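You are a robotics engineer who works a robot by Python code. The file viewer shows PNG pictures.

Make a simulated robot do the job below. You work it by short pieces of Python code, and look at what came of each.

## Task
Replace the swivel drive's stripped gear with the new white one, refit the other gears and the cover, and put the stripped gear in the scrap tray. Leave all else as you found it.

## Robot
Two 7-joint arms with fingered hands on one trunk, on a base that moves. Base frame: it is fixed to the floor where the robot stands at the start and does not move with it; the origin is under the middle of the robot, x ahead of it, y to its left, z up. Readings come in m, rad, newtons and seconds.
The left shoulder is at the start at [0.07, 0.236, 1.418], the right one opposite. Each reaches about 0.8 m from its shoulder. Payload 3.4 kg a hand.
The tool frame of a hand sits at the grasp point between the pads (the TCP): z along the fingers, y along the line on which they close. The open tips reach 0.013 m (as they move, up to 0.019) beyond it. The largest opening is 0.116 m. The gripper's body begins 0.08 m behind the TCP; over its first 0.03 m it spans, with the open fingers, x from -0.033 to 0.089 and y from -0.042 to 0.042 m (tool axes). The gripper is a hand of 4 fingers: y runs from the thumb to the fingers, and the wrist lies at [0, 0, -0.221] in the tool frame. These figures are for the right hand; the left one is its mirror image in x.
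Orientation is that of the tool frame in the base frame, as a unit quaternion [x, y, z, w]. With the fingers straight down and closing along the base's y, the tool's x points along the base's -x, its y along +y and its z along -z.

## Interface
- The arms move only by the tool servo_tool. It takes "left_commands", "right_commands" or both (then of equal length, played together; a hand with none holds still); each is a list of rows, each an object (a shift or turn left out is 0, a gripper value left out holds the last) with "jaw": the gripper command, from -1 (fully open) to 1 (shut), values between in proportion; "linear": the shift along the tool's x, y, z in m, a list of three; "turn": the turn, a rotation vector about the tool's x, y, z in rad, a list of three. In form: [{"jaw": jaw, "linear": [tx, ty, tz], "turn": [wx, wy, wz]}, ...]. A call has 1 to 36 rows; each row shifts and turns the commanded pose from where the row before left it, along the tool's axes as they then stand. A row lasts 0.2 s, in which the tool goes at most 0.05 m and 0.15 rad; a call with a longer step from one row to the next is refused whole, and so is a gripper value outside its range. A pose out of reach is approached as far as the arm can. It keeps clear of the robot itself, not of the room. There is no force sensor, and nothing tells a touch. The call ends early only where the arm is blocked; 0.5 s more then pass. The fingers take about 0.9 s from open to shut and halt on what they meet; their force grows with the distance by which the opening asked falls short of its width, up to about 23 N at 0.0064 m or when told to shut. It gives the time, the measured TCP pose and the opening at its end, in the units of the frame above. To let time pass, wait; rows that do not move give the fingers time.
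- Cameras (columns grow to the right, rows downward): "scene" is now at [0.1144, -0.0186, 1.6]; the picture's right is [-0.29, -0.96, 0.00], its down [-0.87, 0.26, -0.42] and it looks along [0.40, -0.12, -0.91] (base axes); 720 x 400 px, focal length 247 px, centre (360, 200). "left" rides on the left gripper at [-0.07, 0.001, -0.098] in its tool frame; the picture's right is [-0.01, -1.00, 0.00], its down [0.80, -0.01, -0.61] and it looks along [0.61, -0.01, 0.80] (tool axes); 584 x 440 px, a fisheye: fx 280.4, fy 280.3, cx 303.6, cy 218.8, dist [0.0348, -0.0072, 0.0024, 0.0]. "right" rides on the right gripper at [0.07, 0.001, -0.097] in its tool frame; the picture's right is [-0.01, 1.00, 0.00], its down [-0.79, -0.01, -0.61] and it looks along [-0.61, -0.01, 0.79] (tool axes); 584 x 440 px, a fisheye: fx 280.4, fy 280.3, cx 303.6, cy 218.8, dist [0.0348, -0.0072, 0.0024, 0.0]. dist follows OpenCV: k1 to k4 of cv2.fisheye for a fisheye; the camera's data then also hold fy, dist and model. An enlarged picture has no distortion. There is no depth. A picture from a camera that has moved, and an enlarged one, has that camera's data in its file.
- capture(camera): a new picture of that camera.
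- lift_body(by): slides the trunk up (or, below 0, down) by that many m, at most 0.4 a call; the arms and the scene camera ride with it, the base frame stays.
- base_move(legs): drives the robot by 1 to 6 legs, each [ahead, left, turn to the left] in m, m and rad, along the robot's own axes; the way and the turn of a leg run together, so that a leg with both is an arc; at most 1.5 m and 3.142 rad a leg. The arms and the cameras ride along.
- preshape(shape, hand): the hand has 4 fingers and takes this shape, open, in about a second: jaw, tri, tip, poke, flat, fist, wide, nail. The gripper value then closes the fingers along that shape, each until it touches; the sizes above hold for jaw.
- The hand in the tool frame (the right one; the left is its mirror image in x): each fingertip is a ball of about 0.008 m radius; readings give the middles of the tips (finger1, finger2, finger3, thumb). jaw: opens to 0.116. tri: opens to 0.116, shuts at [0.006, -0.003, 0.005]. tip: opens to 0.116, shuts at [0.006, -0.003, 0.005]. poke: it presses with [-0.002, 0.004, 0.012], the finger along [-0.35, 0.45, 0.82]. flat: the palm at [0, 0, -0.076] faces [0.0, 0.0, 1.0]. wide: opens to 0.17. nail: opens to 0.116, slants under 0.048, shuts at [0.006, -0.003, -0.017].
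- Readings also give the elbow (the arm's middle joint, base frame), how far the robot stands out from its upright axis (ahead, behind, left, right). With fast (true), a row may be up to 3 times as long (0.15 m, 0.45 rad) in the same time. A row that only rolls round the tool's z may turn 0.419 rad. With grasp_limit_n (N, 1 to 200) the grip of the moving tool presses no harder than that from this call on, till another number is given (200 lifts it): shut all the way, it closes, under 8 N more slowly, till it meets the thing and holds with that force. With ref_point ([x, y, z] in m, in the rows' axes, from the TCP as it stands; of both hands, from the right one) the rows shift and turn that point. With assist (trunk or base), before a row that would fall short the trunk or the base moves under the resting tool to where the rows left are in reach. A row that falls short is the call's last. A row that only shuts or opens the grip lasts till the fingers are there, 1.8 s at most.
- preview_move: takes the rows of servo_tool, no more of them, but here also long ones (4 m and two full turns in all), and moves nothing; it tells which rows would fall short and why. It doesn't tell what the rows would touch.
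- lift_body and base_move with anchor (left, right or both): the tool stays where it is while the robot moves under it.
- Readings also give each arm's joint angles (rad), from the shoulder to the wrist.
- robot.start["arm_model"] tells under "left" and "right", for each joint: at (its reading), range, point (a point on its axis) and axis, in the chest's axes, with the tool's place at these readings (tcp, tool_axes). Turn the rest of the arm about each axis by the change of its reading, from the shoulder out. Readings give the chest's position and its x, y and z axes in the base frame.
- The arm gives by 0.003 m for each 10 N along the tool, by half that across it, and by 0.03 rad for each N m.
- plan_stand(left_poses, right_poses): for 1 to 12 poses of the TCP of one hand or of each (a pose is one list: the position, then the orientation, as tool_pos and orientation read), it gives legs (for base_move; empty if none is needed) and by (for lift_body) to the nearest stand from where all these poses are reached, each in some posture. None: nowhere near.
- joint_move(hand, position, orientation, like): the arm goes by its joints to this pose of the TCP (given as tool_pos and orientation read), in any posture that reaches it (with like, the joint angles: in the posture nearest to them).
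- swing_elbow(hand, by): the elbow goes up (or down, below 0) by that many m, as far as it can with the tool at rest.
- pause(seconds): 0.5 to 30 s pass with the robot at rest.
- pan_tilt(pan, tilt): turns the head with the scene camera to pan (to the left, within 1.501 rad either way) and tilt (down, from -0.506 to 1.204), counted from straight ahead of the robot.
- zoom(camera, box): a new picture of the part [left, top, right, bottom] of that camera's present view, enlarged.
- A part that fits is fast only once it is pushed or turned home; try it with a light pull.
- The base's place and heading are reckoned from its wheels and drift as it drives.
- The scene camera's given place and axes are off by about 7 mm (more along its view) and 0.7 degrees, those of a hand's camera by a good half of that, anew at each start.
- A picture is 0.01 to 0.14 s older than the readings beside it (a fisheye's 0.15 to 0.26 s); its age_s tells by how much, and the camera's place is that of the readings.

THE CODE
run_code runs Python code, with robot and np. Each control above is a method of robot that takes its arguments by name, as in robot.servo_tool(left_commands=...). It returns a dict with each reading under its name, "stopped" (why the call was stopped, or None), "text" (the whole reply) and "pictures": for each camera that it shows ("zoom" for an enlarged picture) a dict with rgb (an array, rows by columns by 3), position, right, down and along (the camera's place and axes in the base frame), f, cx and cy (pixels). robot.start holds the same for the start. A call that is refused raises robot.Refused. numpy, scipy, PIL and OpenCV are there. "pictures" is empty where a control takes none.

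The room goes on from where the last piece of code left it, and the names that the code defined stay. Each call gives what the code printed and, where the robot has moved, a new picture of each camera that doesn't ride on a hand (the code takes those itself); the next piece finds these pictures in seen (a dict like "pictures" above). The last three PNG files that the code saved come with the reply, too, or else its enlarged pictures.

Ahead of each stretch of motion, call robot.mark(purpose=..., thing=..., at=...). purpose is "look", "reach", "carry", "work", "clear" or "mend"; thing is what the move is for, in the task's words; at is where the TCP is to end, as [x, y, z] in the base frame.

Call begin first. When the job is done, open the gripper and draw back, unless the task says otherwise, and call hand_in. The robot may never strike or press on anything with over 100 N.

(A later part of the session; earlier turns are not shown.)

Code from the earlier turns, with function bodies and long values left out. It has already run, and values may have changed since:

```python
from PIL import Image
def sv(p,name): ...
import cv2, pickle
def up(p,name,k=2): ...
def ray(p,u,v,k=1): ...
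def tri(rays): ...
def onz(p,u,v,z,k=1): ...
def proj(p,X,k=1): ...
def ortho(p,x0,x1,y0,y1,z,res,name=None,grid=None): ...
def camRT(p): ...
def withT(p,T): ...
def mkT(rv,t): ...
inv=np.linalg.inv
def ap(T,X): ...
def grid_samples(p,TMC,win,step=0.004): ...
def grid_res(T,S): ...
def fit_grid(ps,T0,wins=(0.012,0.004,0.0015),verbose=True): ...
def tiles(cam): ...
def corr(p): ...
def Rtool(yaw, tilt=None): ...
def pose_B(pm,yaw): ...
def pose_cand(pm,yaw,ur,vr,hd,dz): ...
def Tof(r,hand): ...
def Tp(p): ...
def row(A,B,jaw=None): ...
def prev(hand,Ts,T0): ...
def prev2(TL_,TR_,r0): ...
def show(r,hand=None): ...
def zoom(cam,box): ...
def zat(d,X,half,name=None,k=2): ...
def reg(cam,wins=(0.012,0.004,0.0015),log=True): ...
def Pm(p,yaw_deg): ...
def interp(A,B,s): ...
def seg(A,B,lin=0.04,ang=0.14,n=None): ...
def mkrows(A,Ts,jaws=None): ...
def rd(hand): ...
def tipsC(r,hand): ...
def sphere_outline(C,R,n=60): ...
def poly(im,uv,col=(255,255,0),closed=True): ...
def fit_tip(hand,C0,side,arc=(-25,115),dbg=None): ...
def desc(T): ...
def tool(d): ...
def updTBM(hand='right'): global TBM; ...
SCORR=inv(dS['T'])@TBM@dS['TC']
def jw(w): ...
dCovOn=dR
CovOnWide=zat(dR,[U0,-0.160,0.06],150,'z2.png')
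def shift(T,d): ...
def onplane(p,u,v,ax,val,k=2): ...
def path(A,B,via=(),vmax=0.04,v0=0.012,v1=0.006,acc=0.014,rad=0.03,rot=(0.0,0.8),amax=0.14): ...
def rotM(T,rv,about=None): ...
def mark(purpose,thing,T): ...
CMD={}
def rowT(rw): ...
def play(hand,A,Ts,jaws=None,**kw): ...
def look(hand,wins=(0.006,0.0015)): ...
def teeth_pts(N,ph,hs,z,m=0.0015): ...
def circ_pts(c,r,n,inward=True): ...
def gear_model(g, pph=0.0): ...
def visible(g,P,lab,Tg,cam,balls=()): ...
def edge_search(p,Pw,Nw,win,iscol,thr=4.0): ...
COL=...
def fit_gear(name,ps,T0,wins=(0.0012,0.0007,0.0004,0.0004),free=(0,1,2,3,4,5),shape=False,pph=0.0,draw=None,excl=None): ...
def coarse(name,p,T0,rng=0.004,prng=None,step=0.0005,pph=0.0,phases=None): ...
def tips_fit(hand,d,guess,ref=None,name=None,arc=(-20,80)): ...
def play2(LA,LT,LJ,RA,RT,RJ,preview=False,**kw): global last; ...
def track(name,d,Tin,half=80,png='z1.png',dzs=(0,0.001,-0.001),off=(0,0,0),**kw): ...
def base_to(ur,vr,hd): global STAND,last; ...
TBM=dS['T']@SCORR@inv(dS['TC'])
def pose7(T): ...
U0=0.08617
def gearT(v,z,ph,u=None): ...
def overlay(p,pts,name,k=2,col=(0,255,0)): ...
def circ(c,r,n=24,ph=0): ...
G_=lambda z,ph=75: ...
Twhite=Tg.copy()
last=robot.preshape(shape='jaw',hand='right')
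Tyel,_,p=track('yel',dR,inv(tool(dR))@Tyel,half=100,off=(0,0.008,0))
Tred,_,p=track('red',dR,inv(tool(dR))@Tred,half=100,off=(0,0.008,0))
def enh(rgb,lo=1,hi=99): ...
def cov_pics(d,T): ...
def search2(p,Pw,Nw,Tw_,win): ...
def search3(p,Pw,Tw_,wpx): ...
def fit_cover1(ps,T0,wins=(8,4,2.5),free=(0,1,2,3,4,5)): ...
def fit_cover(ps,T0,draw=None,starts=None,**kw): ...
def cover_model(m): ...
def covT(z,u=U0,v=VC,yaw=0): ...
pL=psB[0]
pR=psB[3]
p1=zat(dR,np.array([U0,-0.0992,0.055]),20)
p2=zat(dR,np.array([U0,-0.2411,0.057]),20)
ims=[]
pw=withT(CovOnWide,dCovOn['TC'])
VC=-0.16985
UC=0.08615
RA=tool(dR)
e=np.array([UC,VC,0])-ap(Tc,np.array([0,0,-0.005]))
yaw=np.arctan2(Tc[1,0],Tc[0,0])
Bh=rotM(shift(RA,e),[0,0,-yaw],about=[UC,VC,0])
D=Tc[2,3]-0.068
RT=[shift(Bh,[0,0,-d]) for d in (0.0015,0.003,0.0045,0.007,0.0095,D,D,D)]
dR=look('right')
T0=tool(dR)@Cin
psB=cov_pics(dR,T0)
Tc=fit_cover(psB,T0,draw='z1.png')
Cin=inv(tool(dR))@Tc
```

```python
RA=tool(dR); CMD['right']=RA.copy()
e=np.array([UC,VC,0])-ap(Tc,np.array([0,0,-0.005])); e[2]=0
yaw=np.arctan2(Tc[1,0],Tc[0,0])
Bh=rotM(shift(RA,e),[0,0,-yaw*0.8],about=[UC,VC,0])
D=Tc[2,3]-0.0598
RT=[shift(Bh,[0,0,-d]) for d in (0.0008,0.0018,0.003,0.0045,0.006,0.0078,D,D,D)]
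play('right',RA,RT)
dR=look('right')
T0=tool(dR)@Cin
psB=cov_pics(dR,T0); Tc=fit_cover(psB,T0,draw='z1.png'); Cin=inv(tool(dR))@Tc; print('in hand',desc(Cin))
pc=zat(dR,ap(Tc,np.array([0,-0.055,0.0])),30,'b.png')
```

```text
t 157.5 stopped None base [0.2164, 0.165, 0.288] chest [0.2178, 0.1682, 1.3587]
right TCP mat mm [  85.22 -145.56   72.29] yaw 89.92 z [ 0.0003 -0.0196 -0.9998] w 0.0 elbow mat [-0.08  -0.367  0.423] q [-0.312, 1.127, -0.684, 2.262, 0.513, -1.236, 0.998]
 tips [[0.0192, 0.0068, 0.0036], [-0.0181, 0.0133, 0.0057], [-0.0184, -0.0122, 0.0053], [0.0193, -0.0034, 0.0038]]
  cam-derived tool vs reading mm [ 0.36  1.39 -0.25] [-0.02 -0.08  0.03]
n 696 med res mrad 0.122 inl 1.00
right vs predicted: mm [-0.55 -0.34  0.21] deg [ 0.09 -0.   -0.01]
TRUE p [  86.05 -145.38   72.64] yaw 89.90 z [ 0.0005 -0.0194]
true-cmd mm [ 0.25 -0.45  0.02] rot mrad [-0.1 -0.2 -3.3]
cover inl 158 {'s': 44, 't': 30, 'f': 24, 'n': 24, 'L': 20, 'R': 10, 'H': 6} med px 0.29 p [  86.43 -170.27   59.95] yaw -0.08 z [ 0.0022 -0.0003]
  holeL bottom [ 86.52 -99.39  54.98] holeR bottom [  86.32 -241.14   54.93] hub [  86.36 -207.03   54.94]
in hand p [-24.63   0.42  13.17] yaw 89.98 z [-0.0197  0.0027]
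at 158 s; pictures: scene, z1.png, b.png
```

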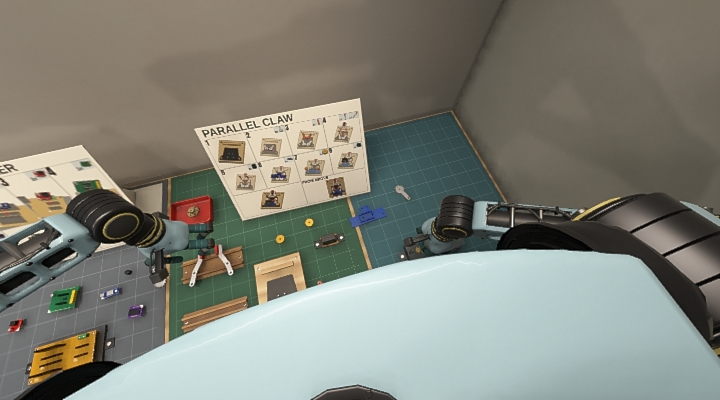

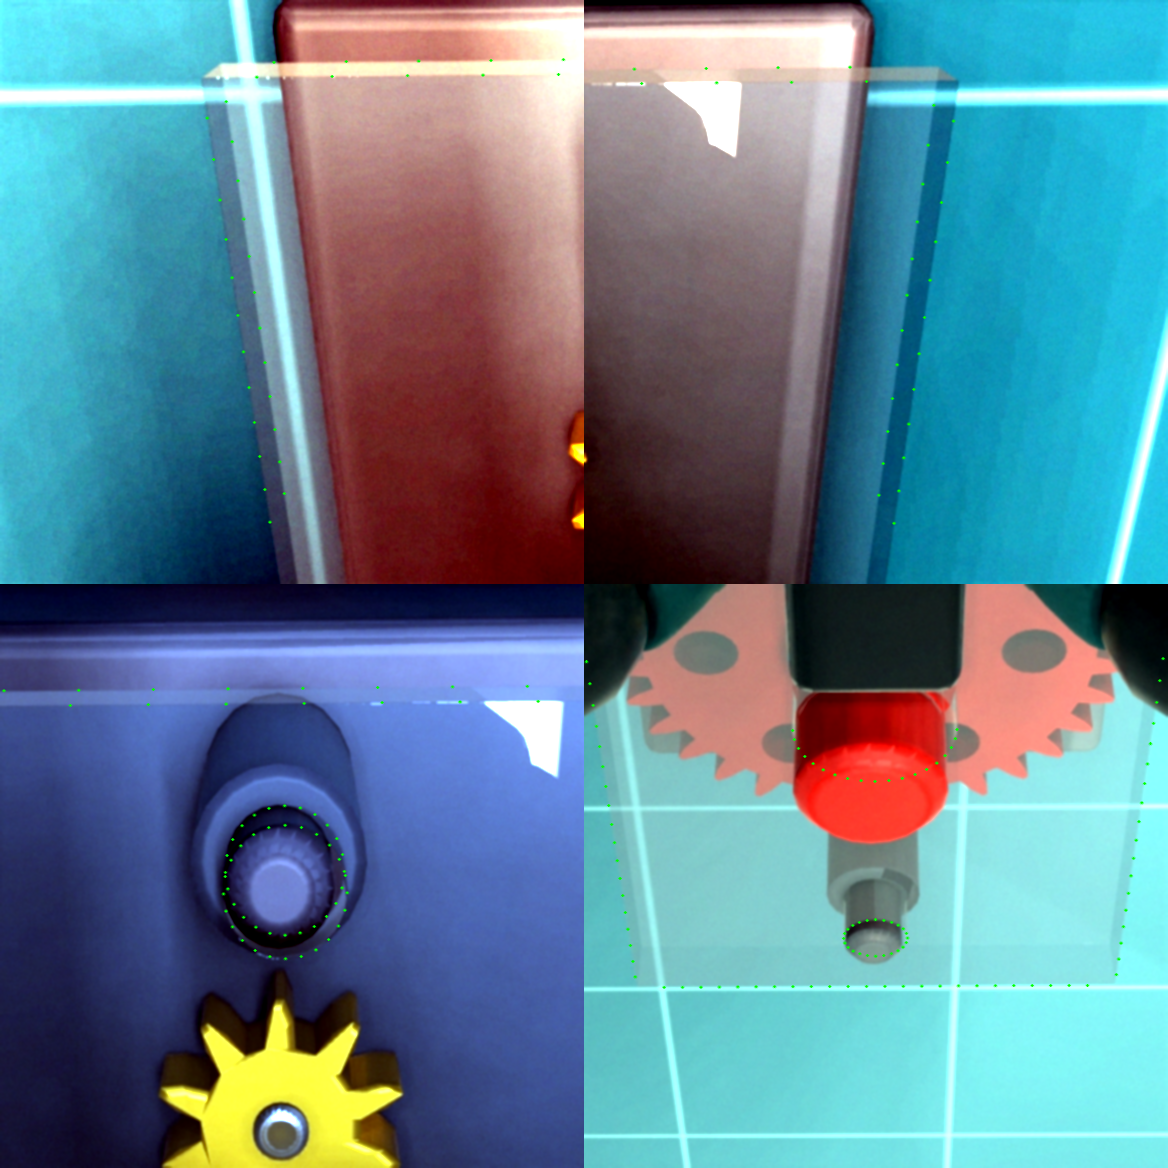

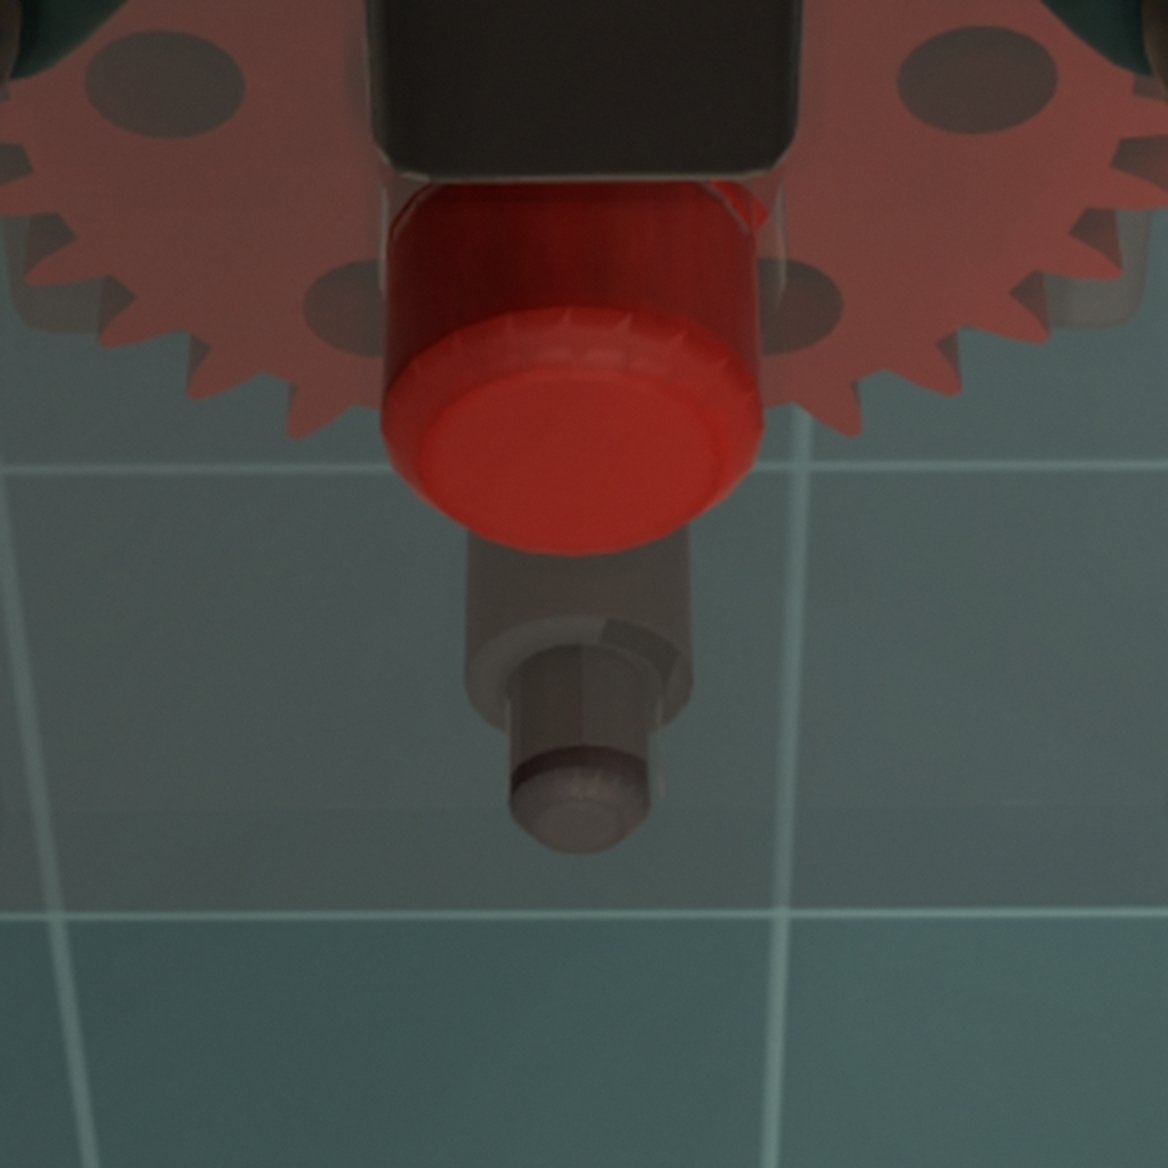

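```python
RA=tool(dR); CMD['right']=RA.copy()
RT=[shift(RA,[-0.0001,0.0002,-d]) for d in (0.001,0.002,0.003,0.003,0.003)]
mark('work','cover',RT[-1])
play('right',RA,RT)
dR=look('right')
psB=cov_pics(dR,Tc); Tc=fit_cover(psB,Tc,draw='z1.png'); print('in hand',desc(inv(tool(dR))@Tc))
```

```text
t 158.6 stopped None base [0.2164, 0.1649, 0.288] chest [0.2169, 0.1663, 1.3598]
right TCP mat mm [  84.98 -144.97   72.19] yaw 89.85 z [ 0.0003 -0.0196 -0.9998] w 0.0 elbow mat [-0.08  -0.363  0.418] q [-0.312, 1.124, -0.686, 2.262, 0.51, -1.239, 0.998]
 tips [[0.0192, 0.0068, 0.0036], [-0.0181, 0.0133, 0.0057], [-0.0193, -0.0122, 0.0038], [0.0193, -0.0034, 0.0038]]
  cam-derived tool vs reading mm [ 0.34  1.35 -0.22] [-0.09 -0.06 -0.01]
n 697 med res mrad 0.120 inl 1.00
right vs predicted: mm [-0.58 -0.25  0.1 ] deg [0.04 0.02 0.  ]
TRUE p [  85.78 -144.82   72.47] yaw 89.87 z [ 0.0021 -0.02  ]
true-cmd mm [-0.17  0.37  2.83] rot mrad [-0.5 -1.6 -0.4]
cover inl 156 {'s': 44, 't': 32, 'f': 24, 'n': 19, 'L': 28, 'R': 4, 'H': 5} med px 0.33 p [  86.16 -169.85   60.27] yaw -0.06 z [0.0007 0.0027]
  holeL bottom [ 86.24 -98.99  55.08] holeR bottom [  86.09 -240.74   55.47] hub [  86.12 -206.63   55.37]
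in hand p [-24.79   0.41  12.69] yaw 89.93 z [-0.0172  0.0029]
at 159 s; pictures: scene, z1.png
```

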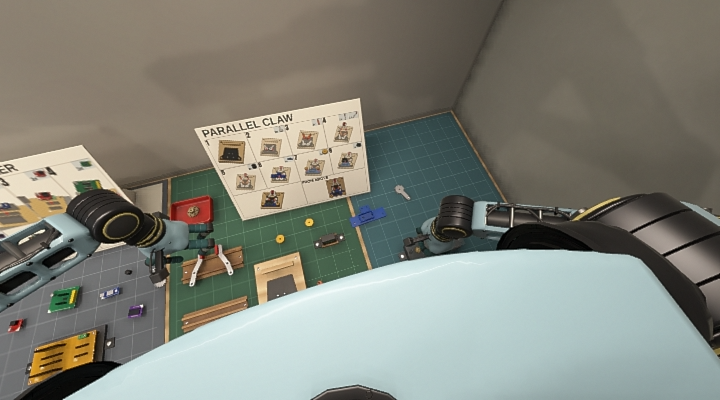

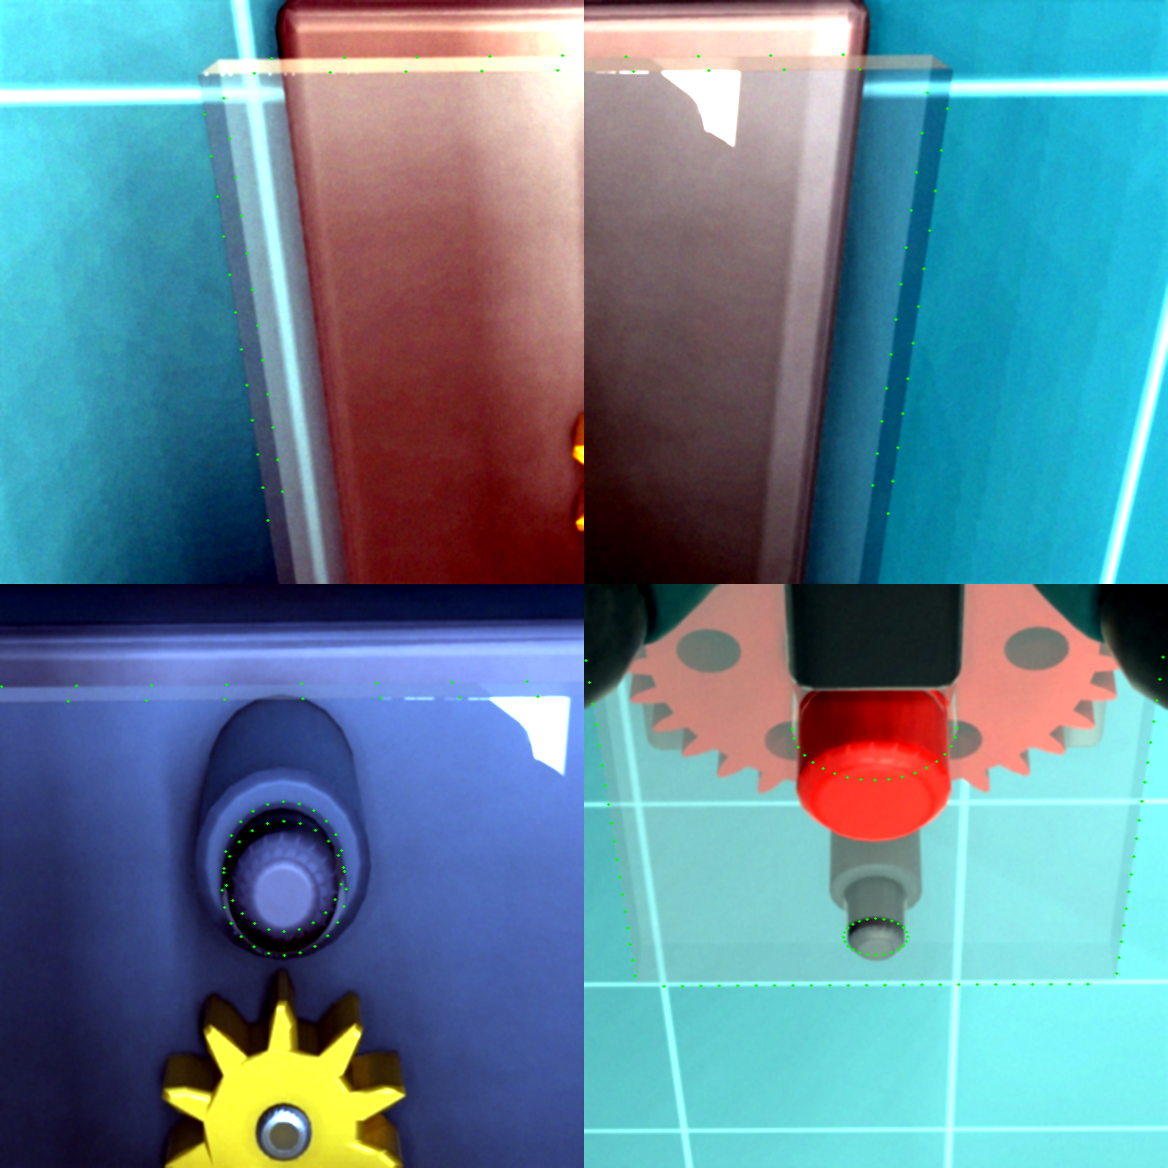

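```python
RA=CMD['right'].copy()
R1=shift(RA,[0,0,0.0028])
RB=Pm([0.125,-0.150,0.150],90)
mark('clear','cover',RB)
RT=[R1,R1]+path(R1,RB,via=[[R1[0,3],R1[1,3],0.115]],vmax=0.025,v0=0.004,v1=0.008,acc=0.008)
RT+=[RT[-1]]
J=[None,jw(0.032)]+[None]*(len(RT)-2); J[5]=-1.0
print(len(RT),np.round([T[2,3]*1000 for T in RT]))
play('right',RA,RT,J,grasp_limit_n=20)
print([l for l in last['text'].split('\n') if 'short' in l or 'reach' in l])
dR=look('right')
psB=cov_pics(dR,Tc); Tc=fit_cover(psB,Tc)
up(dR['p'],'a.png',2)
pc=zat(dR,np.array([U0,-0.16,0.05]),105,'b.png')
```

```text
10 [ 72.  72.  76.  86. 103. 122. 137. 146. 150. 150.]
t 161.5 stopped None base [0.2164, 0.165, 0.288] chest [0.2179, 0.1679, 1.3588]
right TCP mat mm [ 125.07 -150.73  149.41] yaw 90.43 z [ 0.0044 -0.0016 -1.    ] w 0.1151 elbow mat [-0.054 -0.384  0.455] q [-0.216, 1.267, -0.529, 2.417, 0.789, -1.351, 0.986]
 tips [[0.019, 0.0664, 0.0045], [-0.0186, 0.066, 0.0043], [-0.0193, -0.0661, 0.0056], [0.0175, -0.0658, 0.0049]]
[]
  cam-derived tool vs reading mm [ 1.38  0.56 -1.21] [ 0.02 -0.11  0.14]
n 1154 med res mrad 0.118 inl 1.00
right vs predicted: mm [-2.05 -0.45 -2.61] deg [ 0.07  0.07 -0.04]
TRUE p [ 123.7  -149.69  147.92] yaw 90.35 z [ 0.0046 -0.0023]
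true-cmd mm [-1.3   0.31 -2.08] rot mrad [-2.3 -4.6  6.1]
cover inl 249 {'s': 75, 't': 18, 'f': 24, 'n': 45, 'L': 79, 'R': 5, 'H': 3} med px 0.40 p [  86.12 -169.85   60.22] yaw -0.04 z [ 0.0015 -0.0001]
  holeL bottom [ 86.17 -98.97  55.22] holeR bottom [  86.06 -240.72   55.21] hub [  86.09 -206.61   55.21]
at 162 s; pictures: scene, a.png, b.png
```

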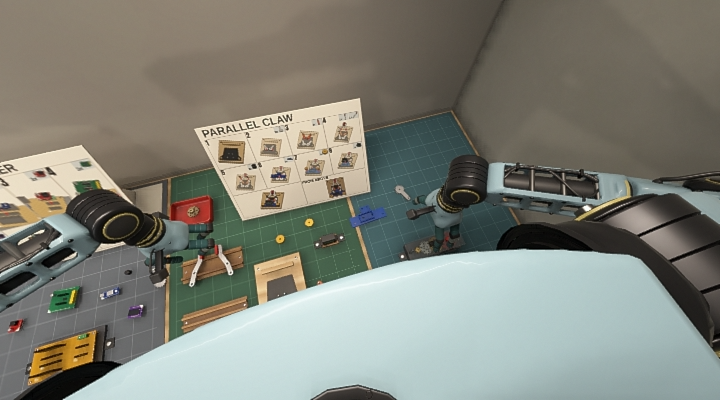

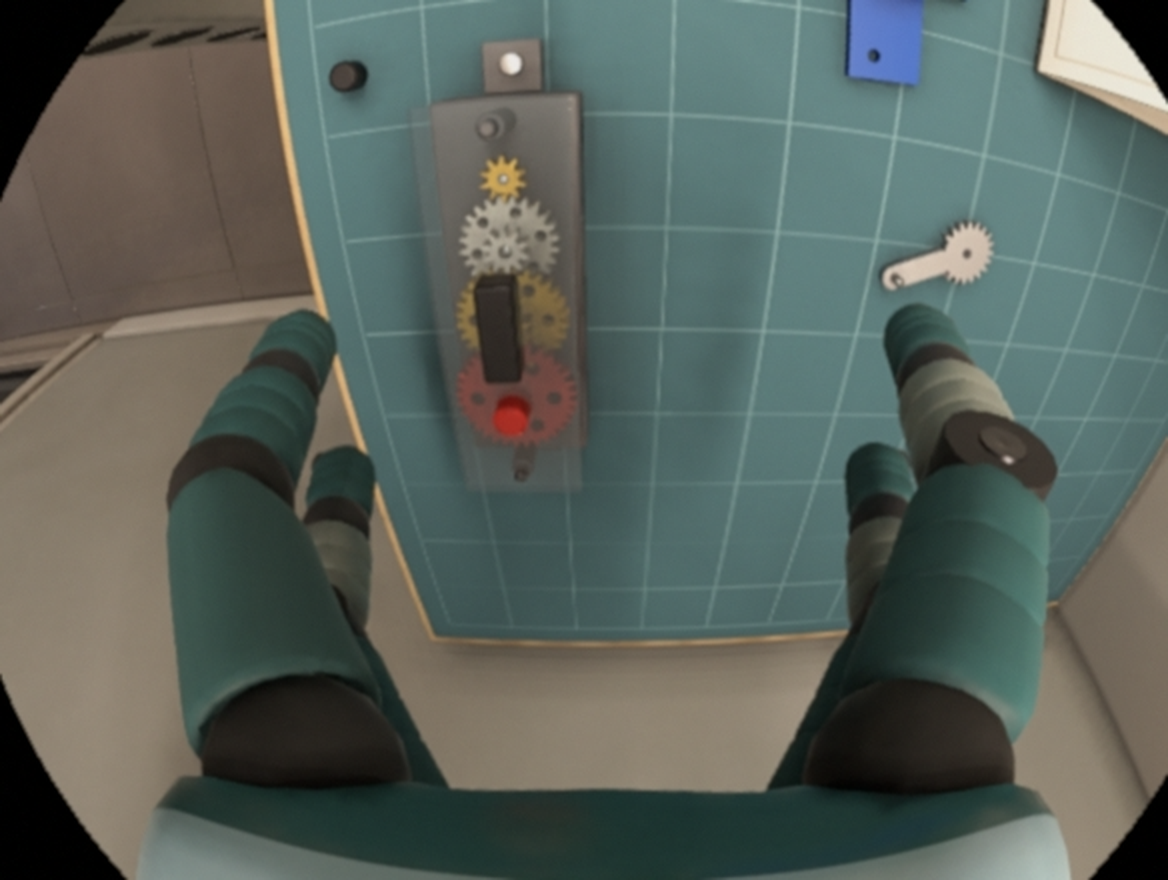

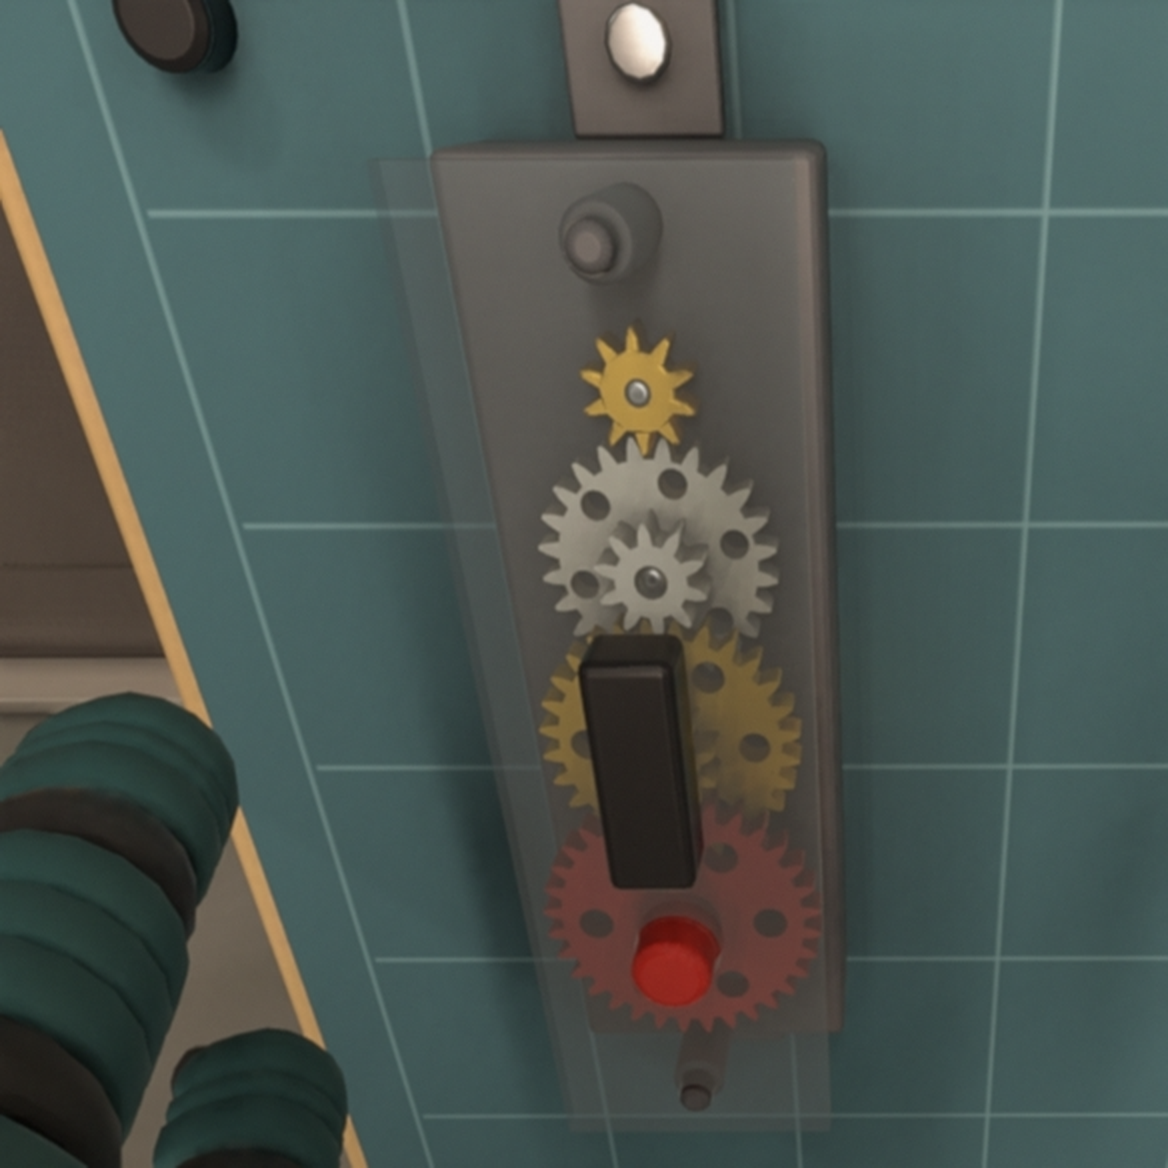

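```python
COLs=dict(COL)
for k in COL: COL[k]=None
for nm,T in (('g1',Twhite),('yel',Tyel),('red',Tred)):
    try:
        p=zat(dR,T[:3,3],40); fit_gear(nm,[p],T,wins=(0.0007,0.0004,0.0004),free=(2,3,4,5))
    except Exception as ex: print(nm,ex)
COL.update(COLs)
r=robot.capture(camera='scene'); p=r['pictures']['scene']; pS=withT(p,inv(TBM)@camRT(p)@SCORR)
p0=robot.start['pictures']['scene']; pS0=withT(p0,inv(TBM)@camRT(p0)@SCORR)
a=ortho(pS0,-0.02,0.62,-0.42,1.05,0.0,0.0011); b=ortho(pS,-0.02,0.62,-0.42,1.05,0.0,0.0011)
Image.fromarray(np.vstack([a,b])).save('a.png')
z=zoom('scene',[140,180,248,240]); up(z,'b.png',1)
r=robot.capture(camera='left'); up(r['pictures']['left'],'c.png',1)
```

```text
g1 n 476 med 0.015 centre [  86.07 -145.93   36.17] phase 74.27 tilt [ 0.0013 -0.001 ]
yel n 316 med 0.027 centre [  86.04 -174.66   43.68] phase -1.37 tilt [-0.0003  0.0032]
red n 416 med 0.022 centre [  85.82 -206.81   50.4 ] phase 0.06 tilt [-0.0005  0.0021]
at 162 s; pictures: a.png, b.png, c.png
```

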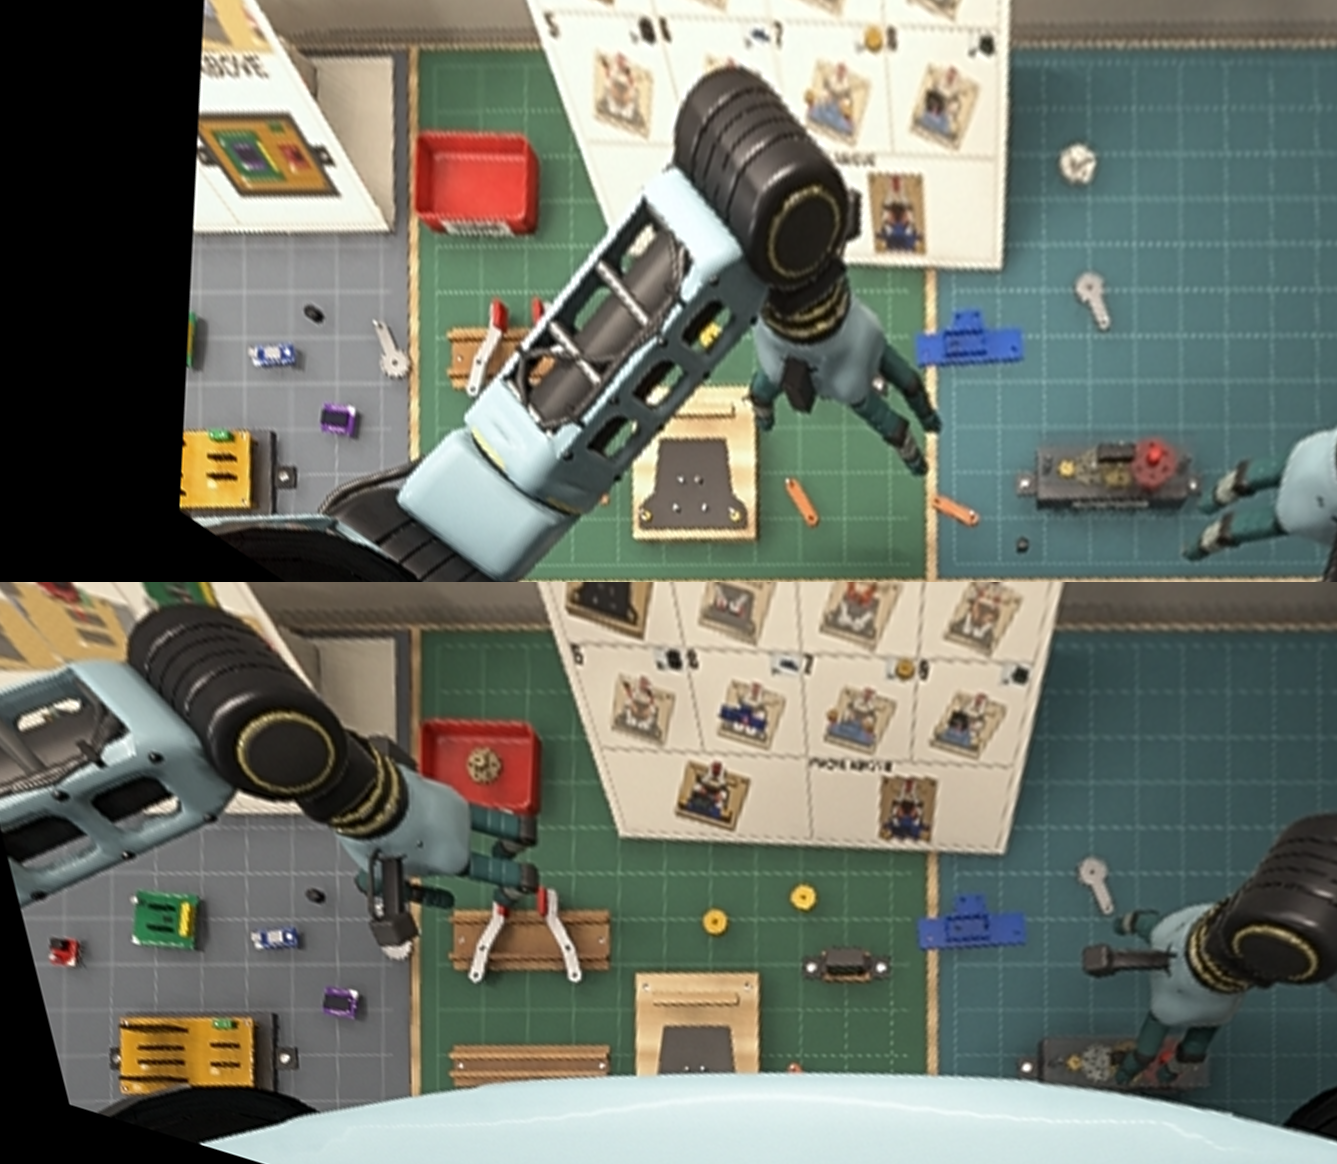

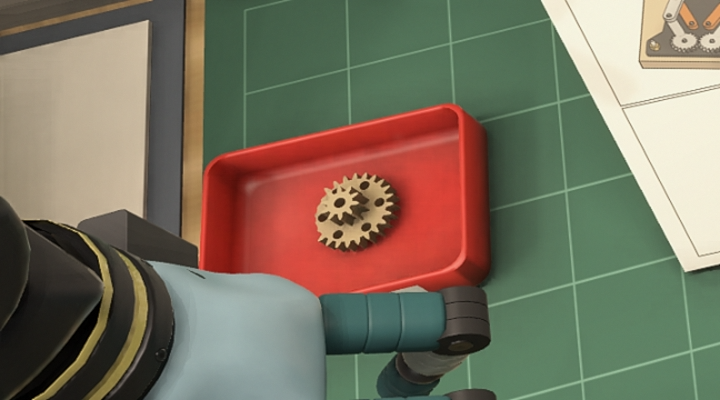

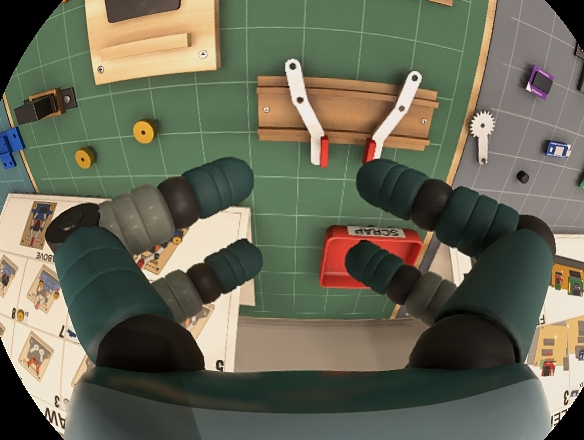

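Request:
hand_in()

```text
Handed in.
```

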